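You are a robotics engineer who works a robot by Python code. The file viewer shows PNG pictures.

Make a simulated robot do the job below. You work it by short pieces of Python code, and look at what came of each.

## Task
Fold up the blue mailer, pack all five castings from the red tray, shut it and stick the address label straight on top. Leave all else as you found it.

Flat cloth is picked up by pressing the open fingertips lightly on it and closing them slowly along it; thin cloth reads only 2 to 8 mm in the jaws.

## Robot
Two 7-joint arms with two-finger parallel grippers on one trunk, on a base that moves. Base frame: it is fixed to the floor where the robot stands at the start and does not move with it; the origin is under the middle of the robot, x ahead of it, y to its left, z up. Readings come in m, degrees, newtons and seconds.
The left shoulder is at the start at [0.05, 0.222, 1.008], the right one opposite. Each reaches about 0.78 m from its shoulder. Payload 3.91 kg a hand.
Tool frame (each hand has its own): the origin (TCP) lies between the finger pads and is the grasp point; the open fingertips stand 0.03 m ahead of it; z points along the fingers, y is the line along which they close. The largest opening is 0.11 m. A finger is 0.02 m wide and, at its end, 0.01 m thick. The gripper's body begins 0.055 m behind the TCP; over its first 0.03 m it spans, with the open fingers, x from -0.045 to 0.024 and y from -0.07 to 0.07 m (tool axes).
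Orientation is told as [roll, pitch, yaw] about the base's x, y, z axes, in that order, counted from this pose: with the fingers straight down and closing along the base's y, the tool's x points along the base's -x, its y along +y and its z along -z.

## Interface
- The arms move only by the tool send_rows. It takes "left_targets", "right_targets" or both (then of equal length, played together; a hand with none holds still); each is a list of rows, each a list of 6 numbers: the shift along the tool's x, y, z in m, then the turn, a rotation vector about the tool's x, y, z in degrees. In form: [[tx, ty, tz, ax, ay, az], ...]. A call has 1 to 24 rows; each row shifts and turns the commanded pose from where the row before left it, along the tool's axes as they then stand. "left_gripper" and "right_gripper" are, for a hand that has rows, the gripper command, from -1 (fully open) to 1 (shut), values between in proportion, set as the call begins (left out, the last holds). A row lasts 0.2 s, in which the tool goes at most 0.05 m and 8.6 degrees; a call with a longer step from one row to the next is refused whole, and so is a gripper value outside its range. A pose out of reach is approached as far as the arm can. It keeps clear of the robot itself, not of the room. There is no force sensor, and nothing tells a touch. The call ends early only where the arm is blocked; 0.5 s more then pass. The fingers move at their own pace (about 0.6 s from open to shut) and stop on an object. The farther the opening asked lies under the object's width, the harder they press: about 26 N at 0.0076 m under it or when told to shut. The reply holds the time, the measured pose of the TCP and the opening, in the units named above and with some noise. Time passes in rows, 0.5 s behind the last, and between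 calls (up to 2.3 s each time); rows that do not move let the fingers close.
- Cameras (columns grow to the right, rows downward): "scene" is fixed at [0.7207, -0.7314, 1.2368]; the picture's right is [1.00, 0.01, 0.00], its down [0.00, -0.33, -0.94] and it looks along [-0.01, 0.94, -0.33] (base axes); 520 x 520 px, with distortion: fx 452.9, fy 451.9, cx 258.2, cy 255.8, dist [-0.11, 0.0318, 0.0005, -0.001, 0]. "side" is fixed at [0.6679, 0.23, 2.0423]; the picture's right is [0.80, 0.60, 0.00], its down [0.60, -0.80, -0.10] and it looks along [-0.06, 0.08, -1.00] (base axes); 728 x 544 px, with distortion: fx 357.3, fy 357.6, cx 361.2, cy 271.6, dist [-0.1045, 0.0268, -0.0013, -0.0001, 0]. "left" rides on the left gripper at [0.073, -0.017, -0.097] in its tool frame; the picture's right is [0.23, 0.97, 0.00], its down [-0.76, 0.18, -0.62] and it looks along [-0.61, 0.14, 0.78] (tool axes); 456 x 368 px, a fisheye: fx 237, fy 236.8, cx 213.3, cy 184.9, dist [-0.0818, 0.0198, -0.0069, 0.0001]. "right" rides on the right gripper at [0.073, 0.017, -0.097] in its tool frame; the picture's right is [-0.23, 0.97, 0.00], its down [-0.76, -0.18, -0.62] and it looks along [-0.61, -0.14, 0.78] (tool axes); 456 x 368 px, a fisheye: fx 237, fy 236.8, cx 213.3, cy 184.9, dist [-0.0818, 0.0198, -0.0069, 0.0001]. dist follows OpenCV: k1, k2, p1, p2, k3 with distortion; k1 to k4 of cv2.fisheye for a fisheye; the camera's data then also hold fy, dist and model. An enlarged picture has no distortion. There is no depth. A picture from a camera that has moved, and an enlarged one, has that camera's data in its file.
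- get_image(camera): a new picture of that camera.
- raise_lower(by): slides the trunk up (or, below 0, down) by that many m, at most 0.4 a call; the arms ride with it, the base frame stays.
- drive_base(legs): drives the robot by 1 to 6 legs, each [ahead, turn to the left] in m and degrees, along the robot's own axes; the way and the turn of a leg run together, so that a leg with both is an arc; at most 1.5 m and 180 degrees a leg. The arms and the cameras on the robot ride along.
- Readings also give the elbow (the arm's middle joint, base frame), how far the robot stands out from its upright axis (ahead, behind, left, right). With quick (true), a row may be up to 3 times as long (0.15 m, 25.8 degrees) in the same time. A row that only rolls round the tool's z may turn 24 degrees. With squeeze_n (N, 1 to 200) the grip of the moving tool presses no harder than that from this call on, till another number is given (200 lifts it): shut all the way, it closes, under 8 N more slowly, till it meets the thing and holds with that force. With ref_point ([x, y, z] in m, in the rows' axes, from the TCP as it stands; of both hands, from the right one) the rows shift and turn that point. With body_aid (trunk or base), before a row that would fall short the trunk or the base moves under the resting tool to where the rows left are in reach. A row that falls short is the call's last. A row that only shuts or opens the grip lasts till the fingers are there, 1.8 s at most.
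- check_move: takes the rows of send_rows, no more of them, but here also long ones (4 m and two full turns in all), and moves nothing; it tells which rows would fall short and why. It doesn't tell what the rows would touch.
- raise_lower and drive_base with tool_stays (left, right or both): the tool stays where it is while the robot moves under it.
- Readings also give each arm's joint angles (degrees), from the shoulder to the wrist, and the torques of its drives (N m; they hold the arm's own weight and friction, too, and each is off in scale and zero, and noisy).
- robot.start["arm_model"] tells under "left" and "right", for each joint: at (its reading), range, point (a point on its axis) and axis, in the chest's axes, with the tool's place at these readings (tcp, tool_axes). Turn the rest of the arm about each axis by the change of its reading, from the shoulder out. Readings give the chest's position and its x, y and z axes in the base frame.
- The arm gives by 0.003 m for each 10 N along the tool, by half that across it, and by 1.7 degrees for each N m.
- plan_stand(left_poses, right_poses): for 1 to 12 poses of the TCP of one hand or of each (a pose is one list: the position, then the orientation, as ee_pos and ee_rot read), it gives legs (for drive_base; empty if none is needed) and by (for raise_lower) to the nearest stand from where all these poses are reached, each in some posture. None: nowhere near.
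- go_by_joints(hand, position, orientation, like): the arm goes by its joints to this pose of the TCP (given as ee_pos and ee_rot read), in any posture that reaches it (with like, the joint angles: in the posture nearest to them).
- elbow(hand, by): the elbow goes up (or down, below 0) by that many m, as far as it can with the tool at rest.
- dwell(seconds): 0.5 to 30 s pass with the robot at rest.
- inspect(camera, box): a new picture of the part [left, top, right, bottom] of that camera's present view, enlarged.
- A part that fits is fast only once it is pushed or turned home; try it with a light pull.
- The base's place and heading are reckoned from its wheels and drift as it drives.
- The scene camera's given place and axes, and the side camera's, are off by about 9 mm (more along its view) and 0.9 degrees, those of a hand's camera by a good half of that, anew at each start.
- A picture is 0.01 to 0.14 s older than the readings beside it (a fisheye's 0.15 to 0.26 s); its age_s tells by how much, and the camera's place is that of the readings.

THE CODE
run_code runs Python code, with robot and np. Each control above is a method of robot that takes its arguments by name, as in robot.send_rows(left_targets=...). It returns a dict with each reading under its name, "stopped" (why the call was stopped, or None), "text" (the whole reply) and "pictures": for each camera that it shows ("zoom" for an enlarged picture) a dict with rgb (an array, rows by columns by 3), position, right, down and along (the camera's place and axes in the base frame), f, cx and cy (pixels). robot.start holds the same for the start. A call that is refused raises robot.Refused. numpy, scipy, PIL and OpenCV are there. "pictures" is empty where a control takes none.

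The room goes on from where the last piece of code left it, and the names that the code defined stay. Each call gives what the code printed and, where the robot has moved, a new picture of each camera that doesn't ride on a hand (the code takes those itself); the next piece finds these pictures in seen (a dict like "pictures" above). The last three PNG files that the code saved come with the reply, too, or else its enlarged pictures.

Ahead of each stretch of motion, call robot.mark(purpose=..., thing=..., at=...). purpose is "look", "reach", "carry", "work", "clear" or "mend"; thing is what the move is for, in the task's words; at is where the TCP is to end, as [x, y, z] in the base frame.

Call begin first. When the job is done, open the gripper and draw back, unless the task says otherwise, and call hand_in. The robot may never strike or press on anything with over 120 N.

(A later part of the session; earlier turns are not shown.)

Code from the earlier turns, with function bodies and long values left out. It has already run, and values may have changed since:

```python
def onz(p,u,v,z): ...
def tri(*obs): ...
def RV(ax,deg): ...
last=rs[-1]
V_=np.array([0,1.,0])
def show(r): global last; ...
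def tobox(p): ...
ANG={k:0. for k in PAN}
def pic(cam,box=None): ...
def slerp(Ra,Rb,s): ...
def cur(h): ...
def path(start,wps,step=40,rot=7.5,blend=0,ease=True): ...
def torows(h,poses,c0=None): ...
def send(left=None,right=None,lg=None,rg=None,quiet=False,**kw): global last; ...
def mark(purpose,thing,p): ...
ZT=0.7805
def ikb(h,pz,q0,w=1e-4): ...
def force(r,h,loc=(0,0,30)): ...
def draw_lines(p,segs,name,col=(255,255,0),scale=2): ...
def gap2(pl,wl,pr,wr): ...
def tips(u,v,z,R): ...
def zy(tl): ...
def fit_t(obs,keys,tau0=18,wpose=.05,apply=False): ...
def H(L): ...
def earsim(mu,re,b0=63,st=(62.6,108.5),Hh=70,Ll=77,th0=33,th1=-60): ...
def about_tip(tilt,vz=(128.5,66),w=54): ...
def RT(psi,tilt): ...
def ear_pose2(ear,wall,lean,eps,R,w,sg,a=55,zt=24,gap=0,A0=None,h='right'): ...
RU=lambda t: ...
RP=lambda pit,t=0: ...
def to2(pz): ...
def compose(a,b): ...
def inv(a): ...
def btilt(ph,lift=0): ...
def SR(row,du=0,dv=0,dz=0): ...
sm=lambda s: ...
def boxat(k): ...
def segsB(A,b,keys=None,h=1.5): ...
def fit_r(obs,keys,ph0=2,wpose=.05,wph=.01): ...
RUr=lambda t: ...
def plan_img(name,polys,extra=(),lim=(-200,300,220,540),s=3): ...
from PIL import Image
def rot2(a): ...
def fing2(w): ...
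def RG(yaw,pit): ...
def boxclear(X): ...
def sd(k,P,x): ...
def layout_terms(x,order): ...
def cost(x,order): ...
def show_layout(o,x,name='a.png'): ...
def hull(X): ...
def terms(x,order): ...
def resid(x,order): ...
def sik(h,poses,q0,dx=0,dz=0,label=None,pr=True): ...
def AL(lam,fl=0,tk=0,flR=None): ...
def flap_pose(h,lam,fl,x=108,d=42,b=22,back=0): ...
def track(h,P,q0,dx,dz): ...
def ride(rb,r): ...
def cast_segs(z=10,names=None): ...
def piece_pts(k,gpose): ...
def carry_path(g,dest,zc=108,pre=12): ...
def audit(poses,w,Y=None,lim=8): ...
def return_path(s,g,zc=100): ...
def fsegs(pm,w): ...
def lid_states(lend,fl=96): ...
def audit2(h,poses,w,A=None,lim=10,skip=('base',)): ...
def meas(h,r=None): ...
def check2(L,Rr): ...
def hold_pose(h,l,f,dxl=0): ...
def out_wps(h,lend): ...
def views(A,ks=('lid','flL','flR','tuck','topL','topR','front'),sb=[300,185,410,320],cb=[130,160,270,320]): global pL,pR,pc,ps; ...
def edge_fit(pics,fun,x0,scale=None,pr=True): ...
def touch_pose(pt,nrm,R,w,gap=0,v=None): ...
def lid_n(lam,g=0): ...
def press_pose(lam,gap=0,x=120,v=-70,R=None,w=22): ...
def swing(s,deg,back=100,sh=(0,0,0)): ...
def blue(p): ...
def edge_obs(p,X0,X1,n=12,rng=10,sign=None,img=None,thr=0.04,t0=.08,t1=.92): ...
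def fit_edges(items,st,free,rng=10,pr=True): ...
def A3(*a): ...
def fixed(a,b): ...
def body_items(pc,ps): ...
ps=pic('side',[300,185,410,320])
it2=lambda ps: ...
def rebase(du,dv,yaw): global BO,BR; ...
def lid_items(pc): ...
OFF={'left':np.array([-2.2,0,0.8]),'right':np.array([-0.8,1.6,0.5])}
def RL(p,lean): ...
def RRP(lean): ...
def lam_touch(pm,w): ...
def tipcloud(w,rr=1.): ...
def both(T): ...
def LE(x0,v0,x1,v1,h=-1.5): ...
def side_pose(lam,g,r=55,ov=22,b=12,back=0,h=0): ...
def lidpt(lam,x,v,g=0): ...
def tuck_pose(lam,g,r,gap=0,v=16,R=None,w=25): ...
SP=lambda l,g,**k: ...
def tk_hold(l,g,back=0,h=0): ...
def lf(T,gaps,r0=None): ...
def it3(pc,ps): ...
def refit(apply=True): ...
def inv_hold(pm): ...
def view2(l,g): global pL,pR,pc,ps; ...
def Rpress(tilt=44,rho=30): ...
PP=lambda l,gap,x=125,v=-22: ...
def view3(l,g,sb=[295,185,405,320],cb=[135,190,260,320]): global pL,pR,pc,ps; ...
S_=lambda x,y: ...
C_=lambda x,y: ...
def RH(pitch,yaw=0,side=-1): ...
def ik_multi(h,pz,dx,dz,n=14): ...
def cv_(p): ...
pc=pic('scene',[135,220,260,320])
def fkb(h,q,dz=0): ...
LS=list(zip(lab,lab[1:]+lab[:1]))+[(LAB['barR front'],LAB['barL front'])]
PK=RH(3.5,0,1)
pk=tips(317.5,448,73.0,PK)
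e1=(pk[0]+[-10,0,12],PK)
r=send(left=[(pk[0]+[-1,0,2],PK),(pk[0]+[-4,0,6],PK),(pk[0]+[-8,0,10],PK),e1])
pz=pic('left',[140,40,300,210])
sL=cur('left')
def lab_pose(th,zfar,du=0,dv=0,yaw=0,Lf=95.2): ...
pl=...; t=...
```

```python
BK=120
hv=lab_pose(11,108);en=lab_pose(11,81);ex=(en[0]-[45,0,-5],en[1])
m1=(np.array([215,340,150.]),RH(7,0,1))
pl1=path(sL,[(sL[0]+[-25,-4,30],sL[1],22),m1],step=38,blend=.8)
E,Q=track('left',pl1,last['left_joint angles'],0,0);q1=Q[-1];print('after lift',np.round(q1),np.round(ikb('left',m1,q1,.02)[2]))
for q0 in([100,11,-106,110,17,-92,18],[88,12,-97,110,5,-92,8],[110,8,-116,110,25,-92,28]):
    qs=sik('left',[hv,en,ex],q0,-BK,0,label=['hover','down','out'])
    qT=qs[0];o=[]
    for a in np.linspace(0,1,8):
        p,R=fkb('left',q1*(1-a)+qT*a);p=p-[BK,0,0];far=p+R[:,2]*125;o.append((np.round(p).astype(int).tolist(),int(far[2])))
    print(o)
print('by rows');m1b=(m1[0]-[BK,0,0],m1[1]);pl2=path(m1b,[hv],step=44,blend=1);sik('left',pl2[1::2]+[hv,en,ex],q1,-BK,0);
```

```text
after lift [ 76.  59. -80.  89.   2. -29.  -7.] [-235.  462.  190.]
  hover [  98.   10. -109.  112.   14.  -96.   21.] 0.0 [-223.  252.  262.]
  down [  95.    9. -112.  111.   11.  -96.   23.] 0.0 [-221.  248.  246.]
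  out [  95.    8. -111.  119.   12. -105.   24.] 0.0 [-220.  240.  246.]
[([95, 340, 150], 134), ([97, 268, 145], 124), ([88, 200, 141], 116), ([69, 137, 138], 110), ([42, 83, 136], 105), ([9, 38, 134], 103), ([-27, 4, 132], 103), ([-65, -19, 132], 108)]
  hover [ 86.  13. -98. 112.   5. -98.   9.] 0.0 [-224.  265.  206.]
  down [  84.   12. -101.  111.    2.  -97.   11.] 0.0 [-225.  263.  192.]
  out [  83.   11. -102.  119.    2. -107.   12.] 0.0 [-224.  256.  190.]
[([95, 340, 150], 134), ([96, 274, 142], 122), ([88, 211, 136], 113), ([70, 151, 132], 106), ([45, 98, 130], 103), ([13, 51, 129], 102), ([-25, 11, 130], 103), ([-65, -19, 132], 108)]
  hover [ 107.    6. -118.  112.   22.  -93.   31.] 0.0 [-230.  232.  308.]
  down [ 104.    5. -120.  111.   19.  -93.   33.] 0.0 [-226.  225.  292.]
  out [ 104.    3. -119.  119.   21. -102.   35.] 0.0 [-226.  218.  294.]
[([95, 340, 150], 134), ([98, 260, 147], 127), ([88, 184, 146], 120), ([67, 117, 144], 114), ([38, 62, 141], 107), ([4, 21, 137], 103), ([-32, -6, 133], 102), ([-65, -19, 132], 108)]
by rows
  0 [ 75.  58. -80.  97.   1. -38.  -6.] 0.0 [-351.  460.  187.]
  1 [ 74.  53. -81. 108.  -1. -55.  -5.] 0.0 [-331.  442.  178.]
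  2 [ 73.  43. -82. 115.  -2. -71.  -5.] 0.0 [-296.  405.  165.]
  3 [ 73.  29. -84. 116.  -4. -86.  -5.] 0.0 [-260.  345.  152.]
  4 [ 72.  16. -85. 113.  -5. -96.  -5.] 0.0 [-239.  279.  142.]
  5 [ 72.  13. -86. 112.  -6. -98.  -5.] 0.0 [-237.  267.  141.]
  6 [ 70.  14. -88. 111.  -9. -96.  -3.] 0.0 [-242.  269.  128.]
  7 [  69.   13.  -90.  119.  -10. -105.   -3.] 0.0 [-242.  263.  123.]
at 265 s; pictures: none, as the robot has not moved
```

```python
mark('carry','address label',hv[0])
r=send(left=pl1);rb=r
r=robot.drive_base(legs=[[-BK/1000,0]]);ride(rb,r);show(r)
ANG.update(AL(0.2,88.5,90.5))
sL=cur('left');sR=cur('right')
pl2=path(sL,[(np.array([-30,185,152.]),RH(9.5,0,1)),(hv[0]+[0,25,6],hv[1]),(hv[0],hv[1],22)],step=42,blend=.8)
audit2('left',pl2,1,ANG,lim=30)
print([gap2(x,1,sR,10) for x in pl2[-3:]]);check2(pl2,[sR]*len(pl2));sik('left',pl2[::3],last['left_joint angles']);
```

```text
l err mm [-0.8 -0.4 -0.2] deg [0.3 0.  0. ] box [214.2 339.6 149.8] w 0.0 q [81.9, 59.4, -88.6, 89.1, 0.1, -29.2, -1.0] tq [10.88, 2.51, 9.66, -0.17, -0.41, 0.02, 0.0] elb [-234.  460.  204.]
r err mm [-2.   1.8  1.1] deg [-0.  -0.1 -0.1] box [  -1.9 -232.4  130.7] w 0.0102 q [108.4, 67.1, -106.9, 97.3, -40.9, 68.5, -9.0] tq [9.65, -2.78, 6.26, -0.69, 0.6, -0.37, -0.05] elb [-261. -494.  263.]
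clock: 267.3 | left joints allow a turn about the tool's z of: [220.0, -320.0] | robot x, y, heading: [0.1278, 0.1815, 24.7] | chest position: [0.1325, 0.1803, 1.0062] | stopped: None
l err mm [-0.9  0.8 -0.8] deg [0.2 0.  0. ] box [ 92.4 339.8 150. ] w 0.0 q [81.9, 59.5, -88.6, 89.1, 0.1, -29.1, -1.1] tq [11.22, 1.97, 9.22, -0.16, -0.4, -0.1, 0.02] elb [-354.  460.  203.]
r err mm [-2.7  1.2 -0.4] deg [-0.  -0.1 -0.1] box [-124.1 -234.   130. ] w 0.0102 q [108.4, 67.1, -106.9, 97.3, -40.9, 68.5, -9.0] tq [9.68, -3.29, 6.21, -1.08, 0.64, -0.28, -0.06] elb [-382. -494.  262.]
clock: 268.7 | robot x, y, heading: [0.0229, 0.1308, 24.6] | chest position: [0.0219, 0.1297, 1.007] | stopped: None
left 12 rows; near: {}
[168, 146, 139]
every row is in reach
  0 [ 82.  60. -89.  92.   0. -32.  -1.] 0.0 [-357.  463.  204.]
  1 [ 82.  60. -89. 116.   1. -55.  -1.] 0.0 [-356.  462.  202.]
  2 [ 81.  44. -90. 125.   1. -80.  -0.] 0.0 [-296.  408.  190.]
  3 [ 79.  20. -91. 117.   0. -96.   1.] 0.0 [-238.  298.  174.]
at 269 s; pictures: scene, side
```

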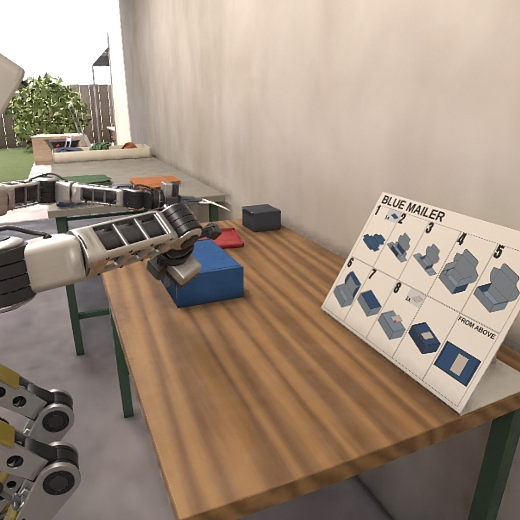

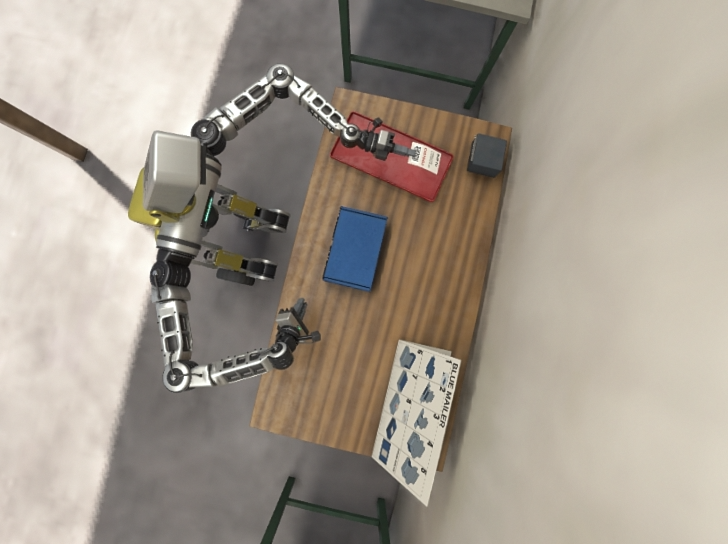

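```python
RP2=RV(V_,-18)@Rpress(52,15)
rdy=tips(35,-92,122,RP2)
pr=path(sR,[tips(-30,-165,135,slerp(sR[1],RP2,.6)),rdy],step=24,blend=.8)
n=max(len(pr),len(pl2));pr_=pr+[pr[-1]]*(n-len(pr));pl_=pl2+[pl2[-1]]*(n-len(pl2))
audit2('right',pr,10,ANG,lim=30);print([gap2(a,1,b,10) for a,b in zip(pl_,pr_)][-4:]);t=check2(pl_,pr_)
sik('right',[rdy,tips(45,-20,84,RP2),tips(-45,-20,84,RP2)],last['right_joint angles'])
if 'every row' in t:
    mark('carry','address label',hv[0])
    r=send(left=pl_,right=pr_,rg=1)
    view3(0.2,90.5,sb=[315,195,400,300],cb=[135,200,260,320])
```

```text
right 11 rows; near: {}
[142, 102, 83, 78]
every row is in reach
  0 [ 107.   34. -108.   71.  -47.   54.    4.] 0.0 [-265. -378.  297.]
  1 [ 103.   23. -109.   66.  -48.   47.    8.] 0.0 [-238. -327.  283.]
  2 [ 114.   33. -118.   95.  -56.   34.   25.] 0.0 [-272. -375.  322.]
l err mm [-0.1  0.3 -2.3] deg [ 0.2 -0.4  0. ] box [-65.5 -19.2 129.6] w 0.0 q [78.4, 14.1, -91.2, 112.1, -1.3, -97.6, 0.7] tq [10.93, 0.84, 8.25, 0.74, -0.85, -0.05, 0.0] elb [-231.  269.  165.]
r err mm [-3.   1.   1.7] deg [ 0.  -0.3  0.1] box [  24.7 -109.4  146.2] w 0.0 q [107.0, 34.1, -107.4, 71.8, -47.9, 53.5, 4.9] tq [14.46, -1.0, 5.92, -1.56, 0.37, -0.55, -0.03] elb [-266. -381.  297.]
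clock: 272.2 | left joints allow a turn about the tool's z of: [230.0, -200.0] | right joints allow a turn about the tool's z of: [190.0, -180.0] | robot x, y, heading: [0.0224, 0.1306, 24.6] | chest position: [0.0215, 0.1295, 1.0067] | stopped: None
at 272 s; pictures: scene, side, a.png, b.png, c.png
```

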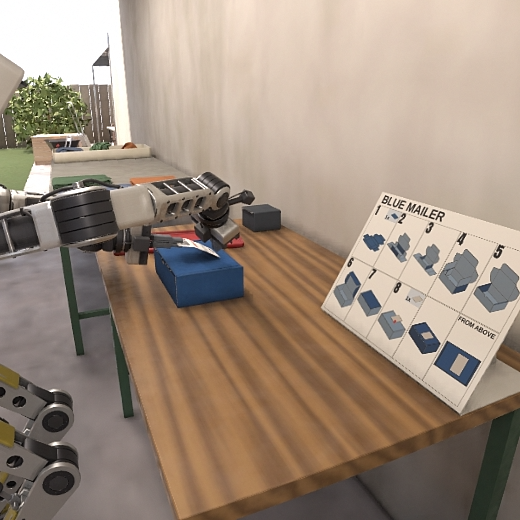

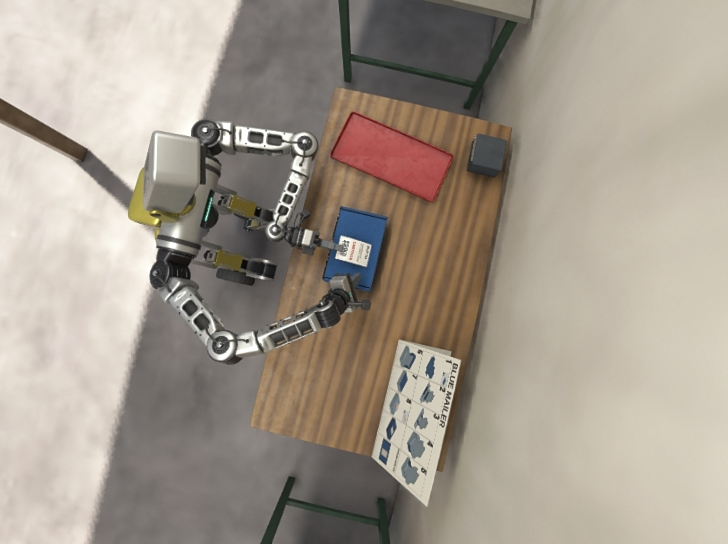

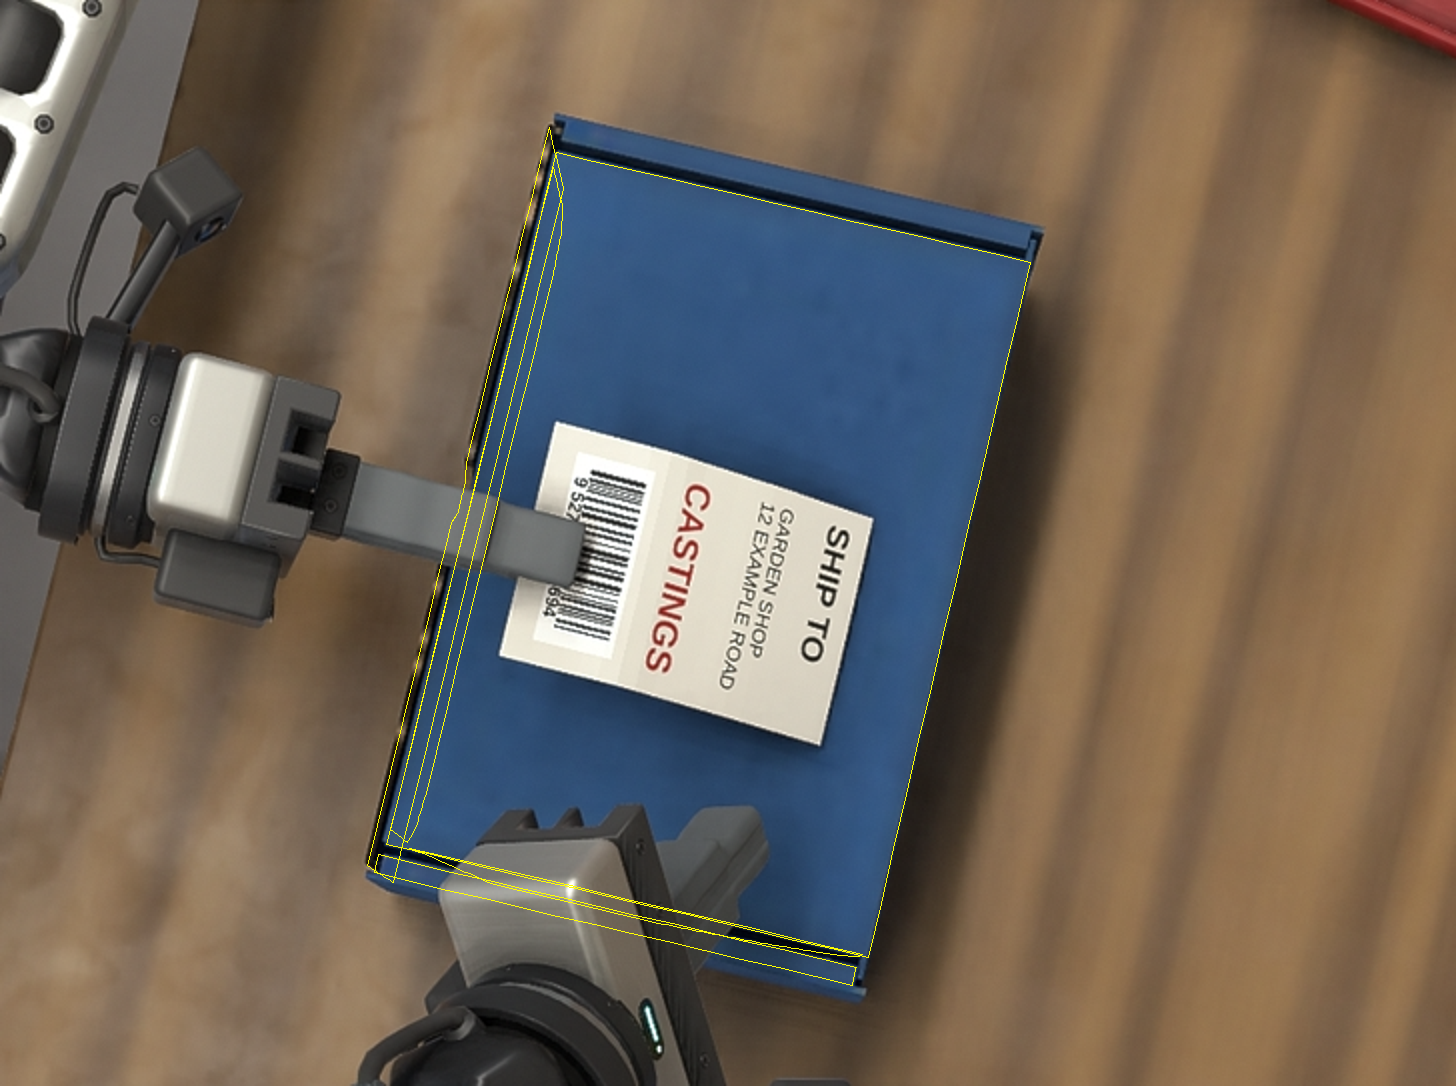

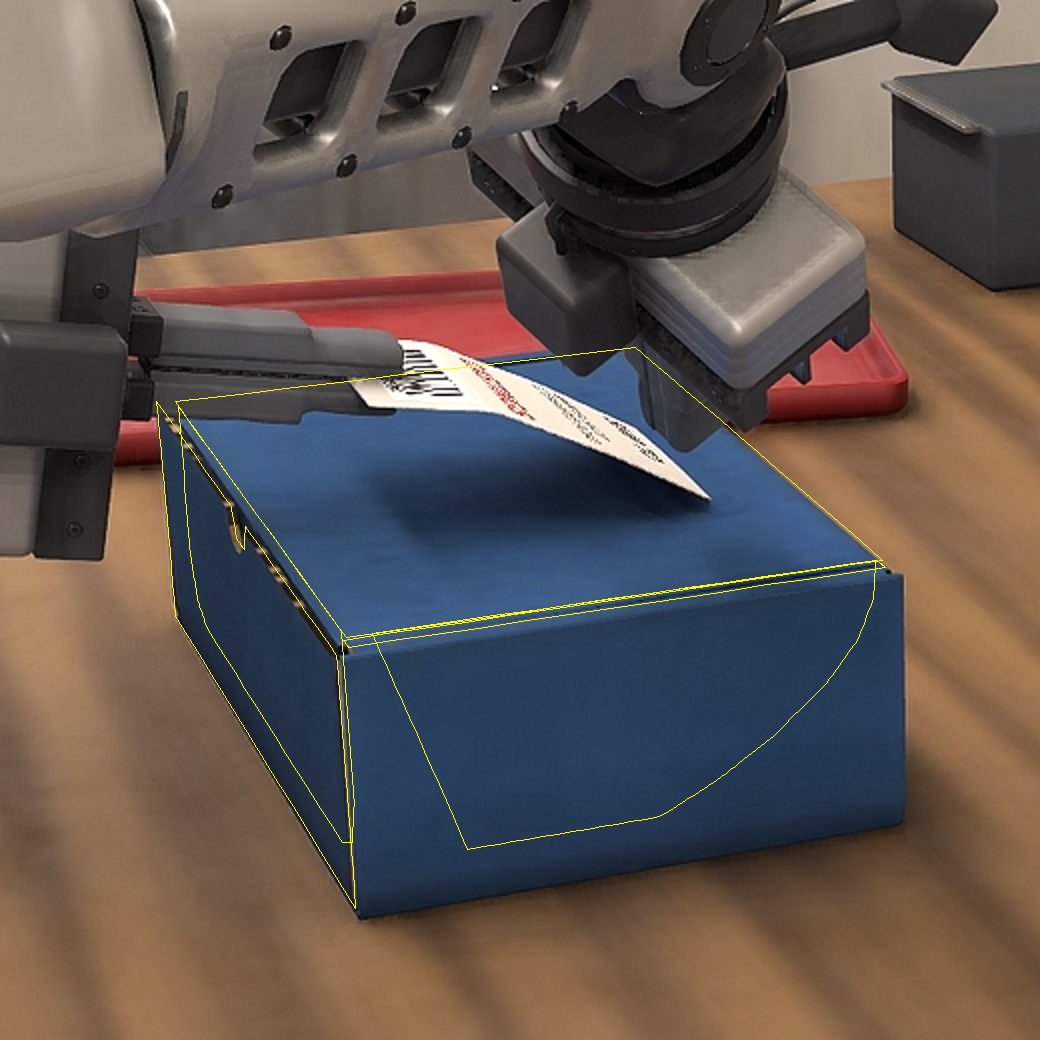

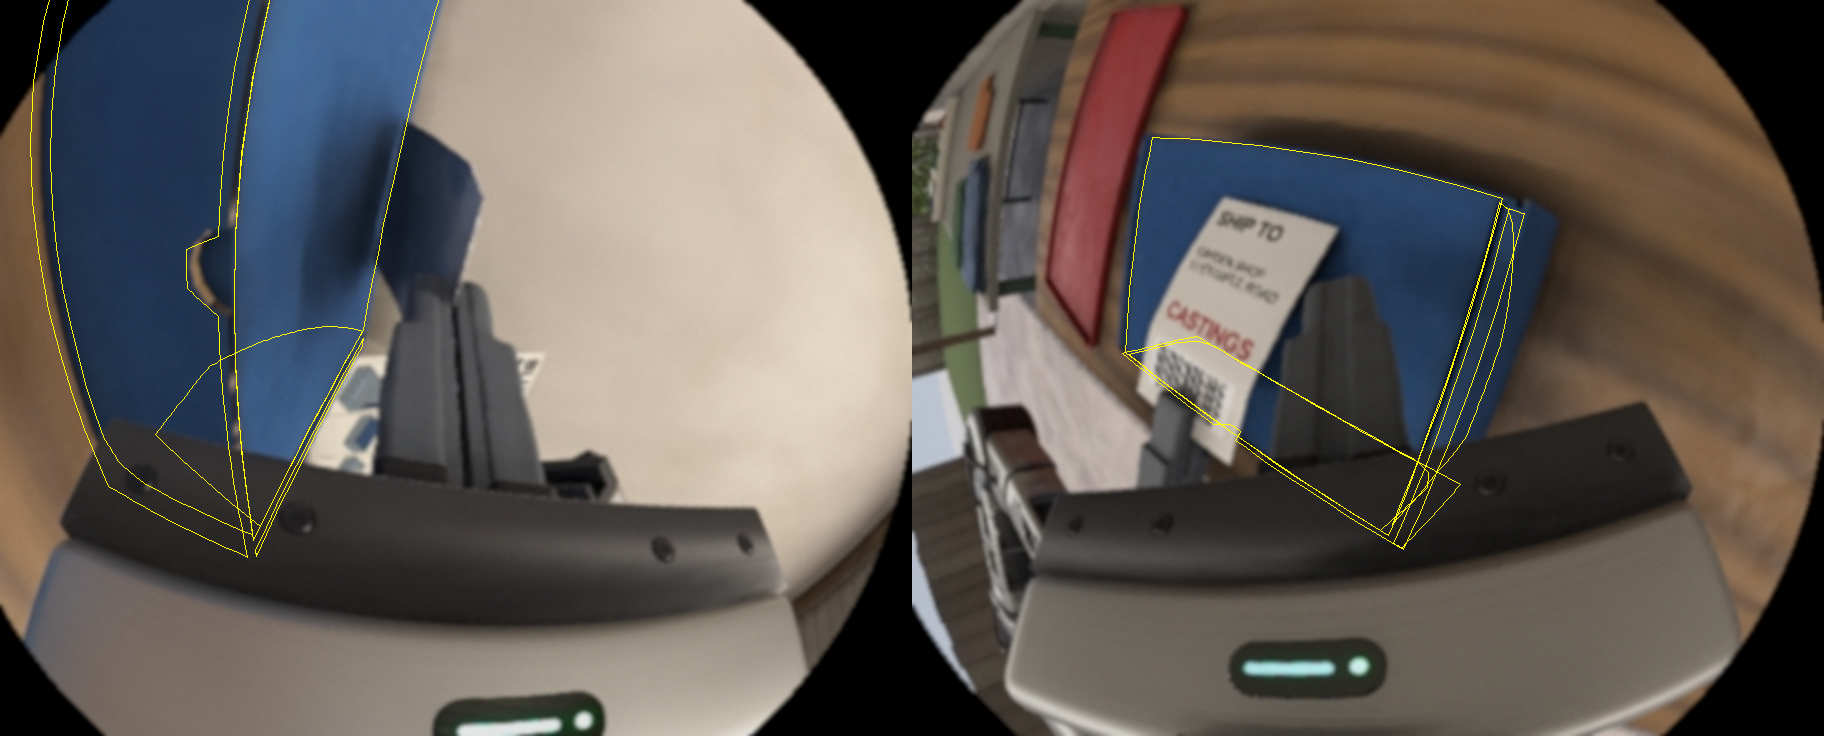

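```python
def label_quad(p):
    a=np.asarray(p['rgb']).astype(float);m=((a[...,0]>150)&(a[...,1]>140)&(a[...,0]-a[...,2]<60)).astype(np.uint8)
    return m
pzs=pic('side',[335,228,380,272]);pzc=pic('scene',[172,222,232,272])
Image.fromarray(pzs['rgb']).resize((1456,1086),Image.BICUBIC).save('a.png');Image.fromarray(pzc['rgb']).resize((1040,1040),Image.BICUBIC).save('b.png')
h2=lambda x,y:((x+.5)/2-.5,(y+.5)/2-.5)
for k,a,b in(('nearR',(499,655),(370,407)),('hinge1R',(617,682),(495,412)),('farR',(821,745),(710,499))):
    X,e=tri((ps,*h2(*a)),(pc,*h2(*b)));print(k,np.round(tobox(X),1),round(e*1000,1))
for k,a,z in(('nearL',(555,422),127.5),('hinge1L',(672,450),120),('farL',(873,518),84)):
    print(k,np.round(tobox(onz(ps,*h2(*a),ZT+z/1000)),1))
print('tips',np.round(meas('left')[0]+30*meas('left')[1][:,2],1))
for k,a in(('box BL',(1043,228)),('box BR',(866,996)),('box FL',(555,114)),('box FR',(367,872))): print(k,np.round(tobox(onz(ps,*h2(*a),ZT+.081)),1))
```

```text
nearR [-52.1 -54.  125.1] 0.0
hinge1R [-14.8 -53.1 118.4] 0.0
farR [ 51.2 -53.7  82.2] 0.5
nearL [-52.   21.1 127.5]
hinge1L [-14.9  22.2 120. ]
farL [51.2 21.8 84. ]
tips [-36.  -19.2 124.1]
box BL [ 83.7 128.6  81. ]
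box BR [  84.1 -129.3   81. ]
box FL [-80.8 129.1  81. ]
box FR [ -81.3 -127.2   81. ]
at 272 s; pictures: a.png, b.png
```

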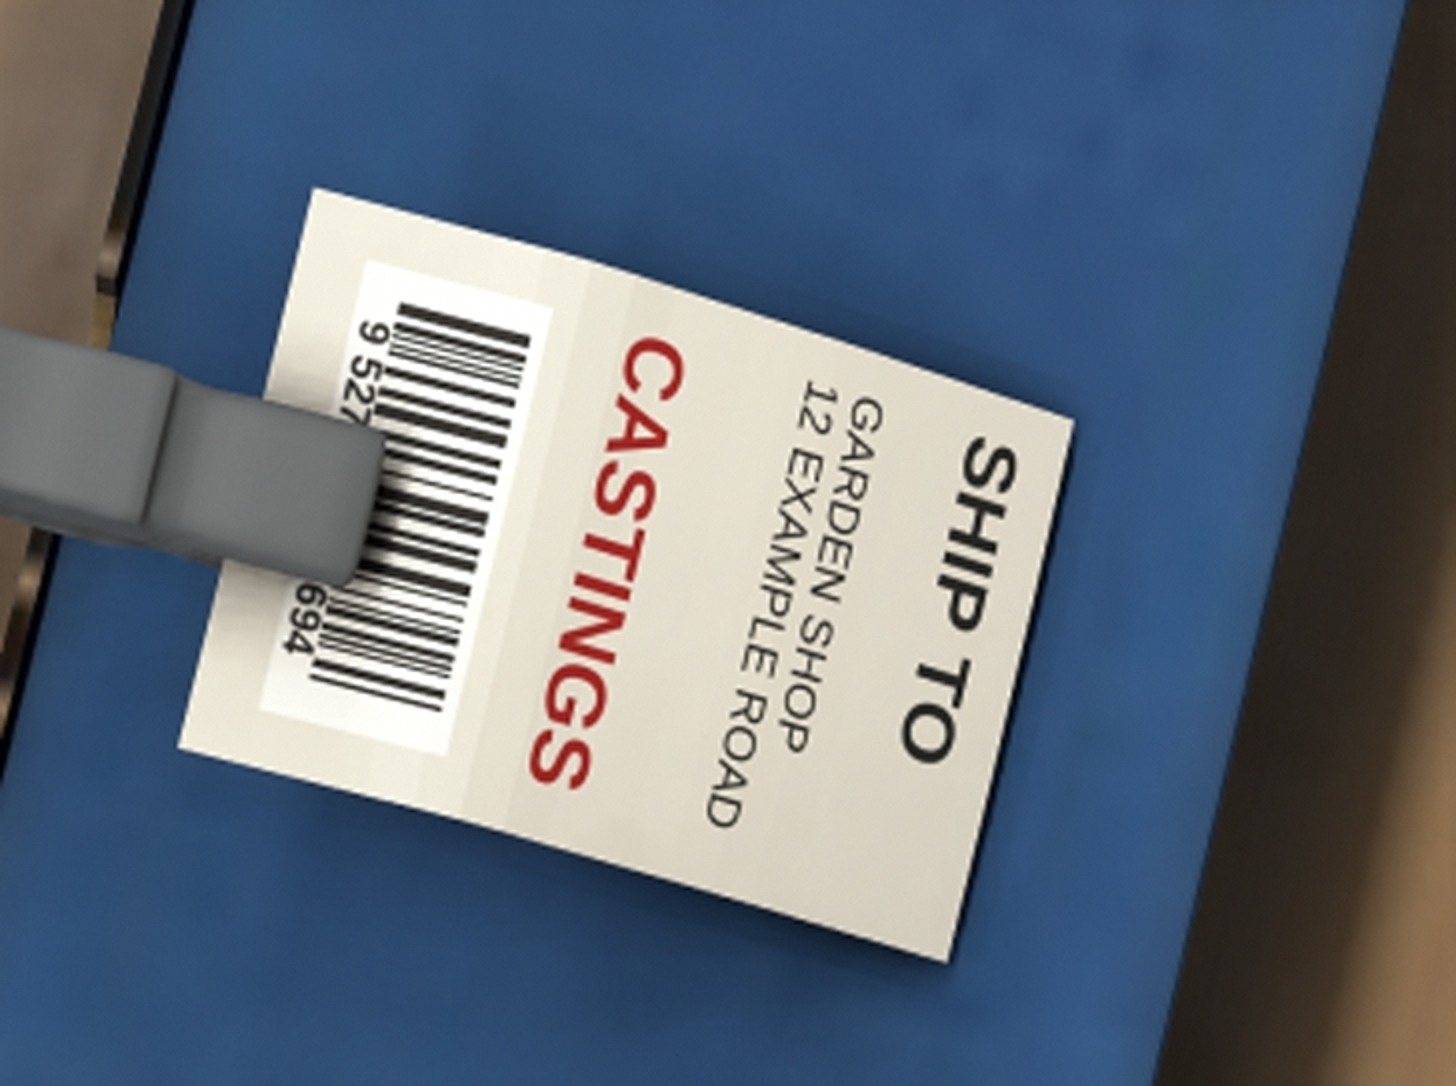

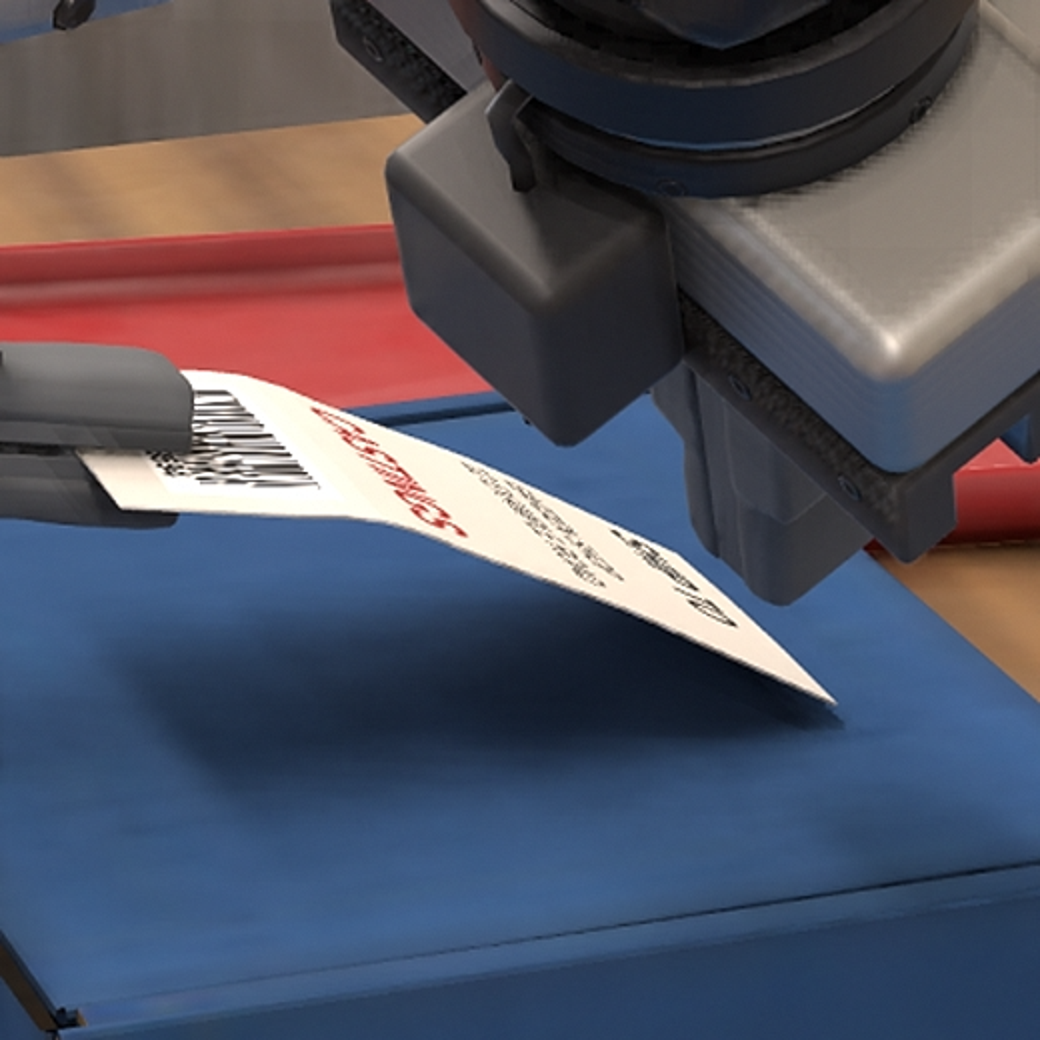

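```python
sL=cur('left');sR=cur('right');mL=meas('left');tp=mL[0]+30*mL[1][:,2];offL=tp-(sL[0]+30*sL[1][:,2]);print(np.round(offL,1))
Rl=RV([0,0,1],-0.3)@sL[1];offL[2]=-1.2
seq=[(-33,-20.3,125),(-29.8,-21.8,124.3),(-29,-22,122.5),(-30.5,-22,118),(-33.6,-22,111.5),(-36.3,-22,104),(-37.7,-22,98),(-38.1,-22,95.8)]
L=[tips(*(np.array(x)-offL),Rl) for x in seq]
OFF['right']=np.array([-2.5,1,1.0])
def pad_pose(u,v,z,R=None):
    R=RP2 if R is None else R;C,rr=tipcloud(0);X=C@R.T;i=np.argmin(X[:,2])
    return np.array([u,v,z+rr])-X[i]-OFF['right'],R
print('contact corner rel tips',np.round((tipcloud(0)[0]@RP2.T)[np.argsort((tipcloud(0)[0]@RP2.T)[:,2])[:3]]-30*RP2[:,2],1))
Rr=[sR]*3+path(sR,[pad_pose(37,-45,110),pad_pose(37,-24,96)],step=22,blend=.3)
n=max(len(L),len(Rr));L+=[L[-1]]*(n-len(L));Rr+=[Rr[-1]]*(n-len(Rr))
print(n,[gap2(a,1,b,0) for a,b in zip(L,Rr)][-3:]);audit2('left',L,1,ANG,lim=10);t=check2(L,Rr)
if 'every row' in t:
    mark('carry','address label',L[-1][0])
    r=send(left=L,right=Rr)
    view3(None,None,sb=[325,215,390,285],cb=[160,222,240,292])
```

```text
[-0.   0.3 -2.1]
contact corner rel tips [[-4.2 -9.3 -7.7]
 [-7.6 -3.2 -3.8]
 [-8.5 -1.7 -2.8]]
8 [65, 64, 63]
left 8 rows; near: {'fing-lid': (5, 7), 'fing-tuck': (8, 7)}
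every row is in reach
l err mm [ 1.   1.  -2.3] deg [ 0.1 -0.1 -0.1] box [-66.5 -21.2 100.4] w 0.0 q [75.2, 13.7, -93.7, 110.8, -4.7, -96.5, 2.7] tq [10.86, 0.71, 7.98, 1.53, -0.81, -0.18, 0.01] elb [-238.  270.  148.]
r err mm [-3.   0.9 -0.5] deg [ 0.  -0.3  0. ] box [ 33.4 -33.3 125.7] w 0.0 q [104.4, 23.0, -107.6, 67.0, -49.7, 48.5, 10.4] tq [15.39, -0.74, 5.89, -2.09, 0.27, -0.6, -0.06] elb [-243. -326.  293.]
clock: 274.3 | left joints allow a turn about the tool's z of: [210.0, -200.0] | right joints allow a turn about the tool's z of: [190.0, -190.0] | robot x, y, heading: [0.0224, 0.1306, 24.6] | chest position: [0.0214, 0.1294, 1.0067] | stopped: None
at 274 s; pictures: scene, side, a.png, b.png, c.png
```

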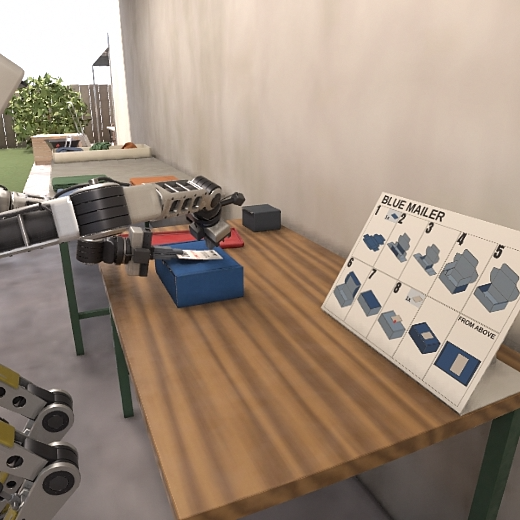

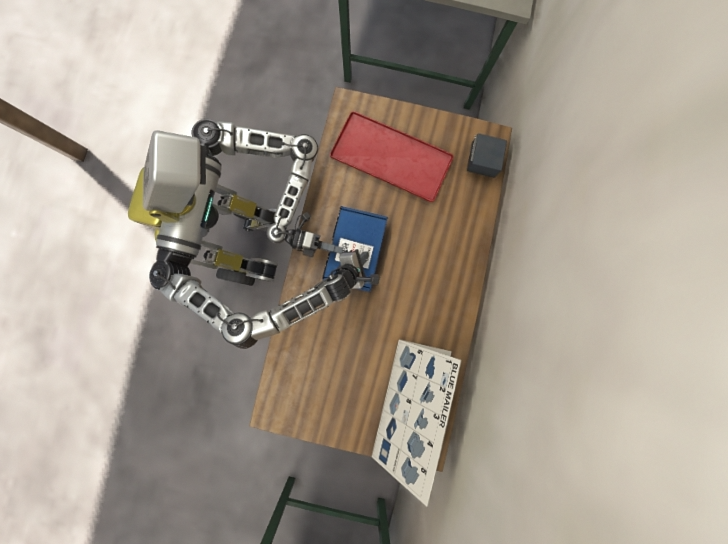

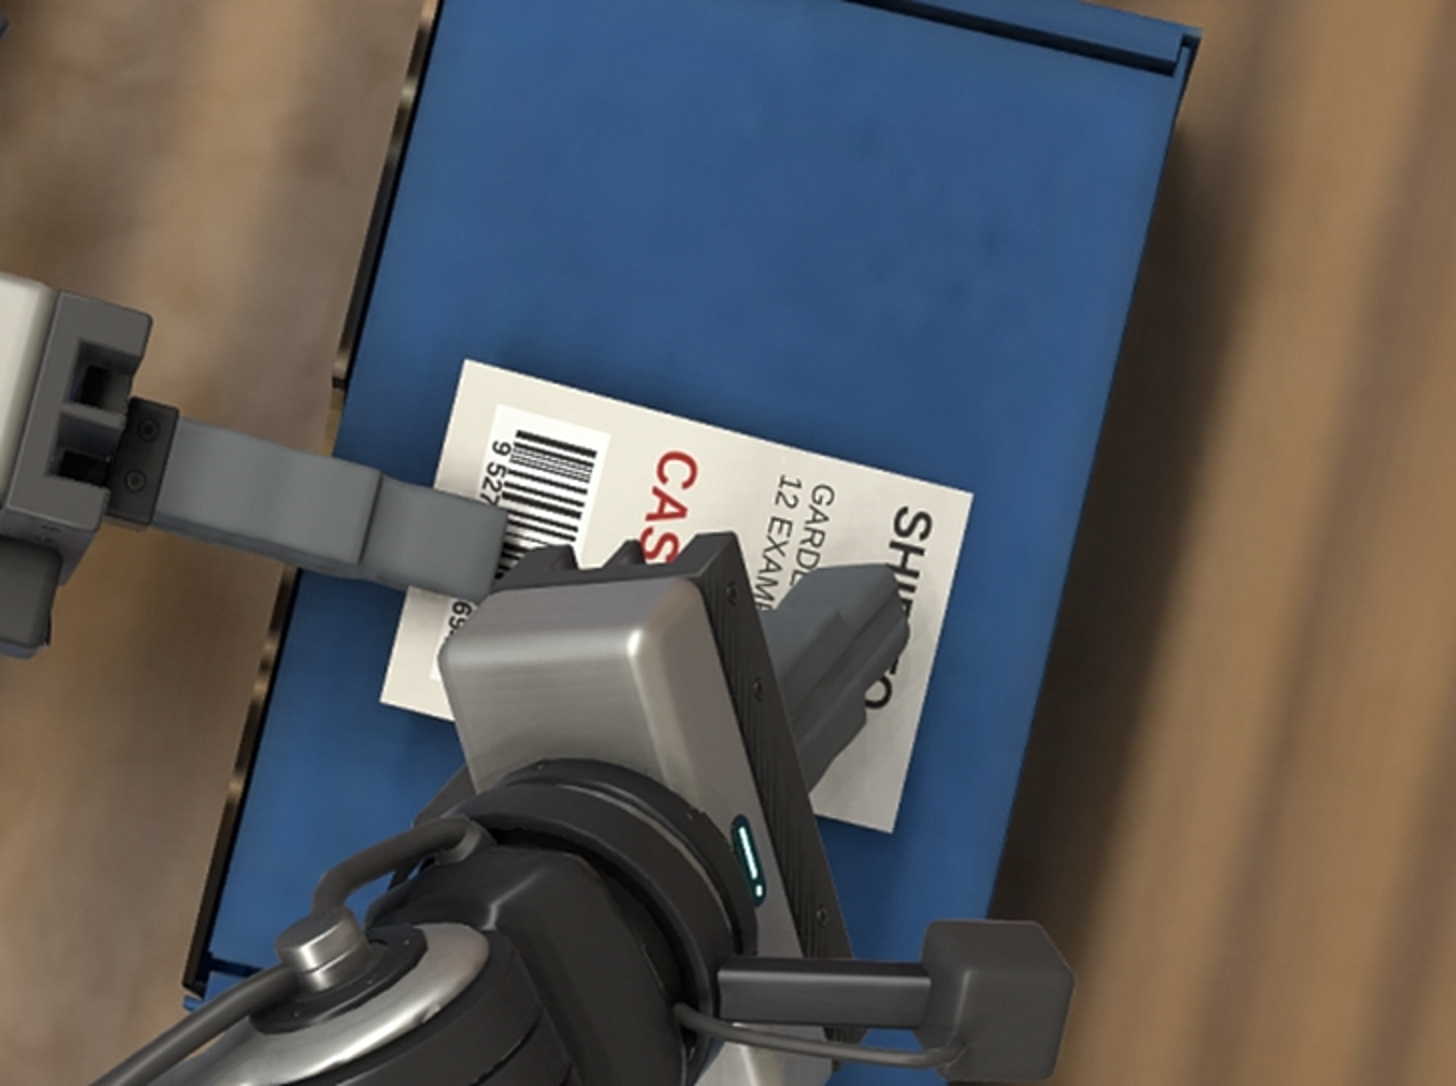

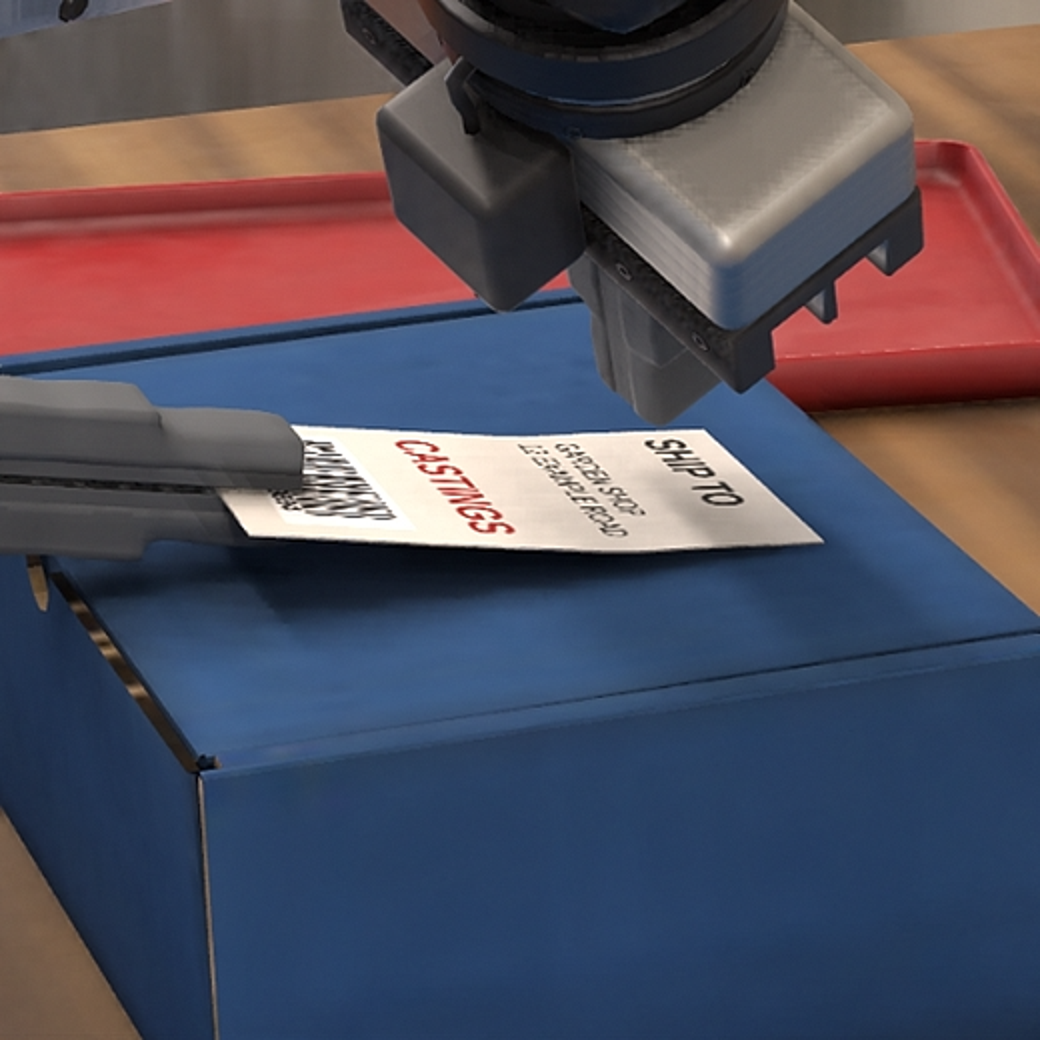

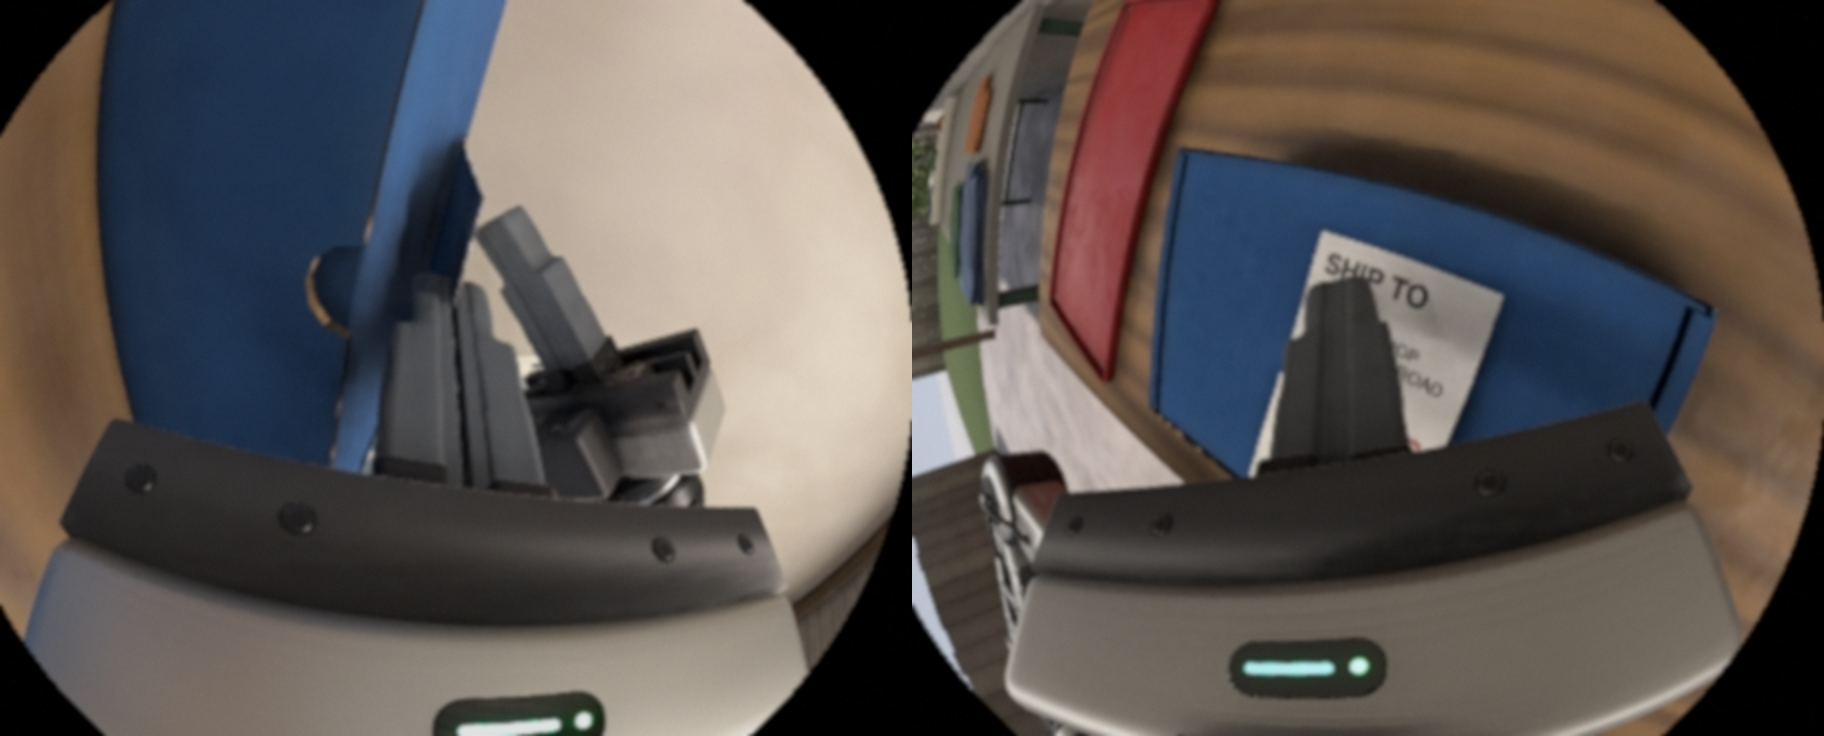

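```python
Q={k:tobox(onz(ps,*h2(*a),ZT+z/1000)) for k,a,z in(('nearL',(465,359),96),('nearR',(381,702),96),('farL',(973,493),80),('farR',(892,832),80),('boxBL',(1201,30),81),('boxFR',(183,990),78))}
print({k:np.round(v[:2],1).tolist() for k,v in Q.items()})
yw=lambda a,b:np.degrees(np.arctan2(b[1]-a[1],b[0]-a[0]))
Y=[yw(Q['nearL'],Q['farL']),yw(Q['nearR'],Q['farR']),yw(Q['farR'],Q['farL'])-90,yw(Q['nearR'],Q['nearL'])-90];print('yaw',np.round(Y,2))
if abs(np.mean(Y))<1.2:
    OFF['right']=np.array([-3,1,0]);Rr=[pad_pose(37,-23,z) for z in(91,85,81,78.5,78,78)]
    f0=force(last,'right')[0]
    mark('work','address label',Rr[-1][0])
    r=send(right=Rr);print(force(r,'right')[0]-f0)
    view3(None,None,sb=[325,215,390,285],cb=[160,222,240,292])
```

```text
{'nearL': [-53.9, 18.7], 'nearR': [-53.9, -57.2], 'farL': [58.4, 18.1], 'farR': [58.1, -57.8], 'boxBL': [83.8, 128.7], 'boxFR': [-82.5, -125.7]}
yaw [-0.33 -0.26 -0.24 -0.06]
l err mm [ 1.3  1.1 -2. ] deg [ 0.1 -0.1 -0.1] box [-66.3 -21.1 100.7] w 0.0 q [75.3, 13.7, -93.7, 110.7, -4.7, -96.4, 2.7] tq [10.38, 0.38, 7.93, 1.75, -0.9, -0.19, 0.01] elb [-238.  270.  148.]
r err mm [-1.9  1.   2.1] deg [ 0.2 -0.4  0.1] box [ 35.  -32.1 111.3] w 0.0 q [102.6, 23.0, -107.8, 67.0, -50.3, 47.0, 9.6] tq [13.4, -0.09, 4.65, -1.38, 0.04, -0.44, -0.03] elb [-238. -326.  280.]
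clock: 275.6 | right joints allow a turn about the tool's z of: [190.0, -190.0] | robot x, y, heading: [0.0224, 0.1306, 24.6] | chest position: [0.0211, 0.1295, 1.007] | stopped: None
[-0.9  0.   3.2]
at 276 s; pictures: scene, side, a.png, b.png, c.png
```

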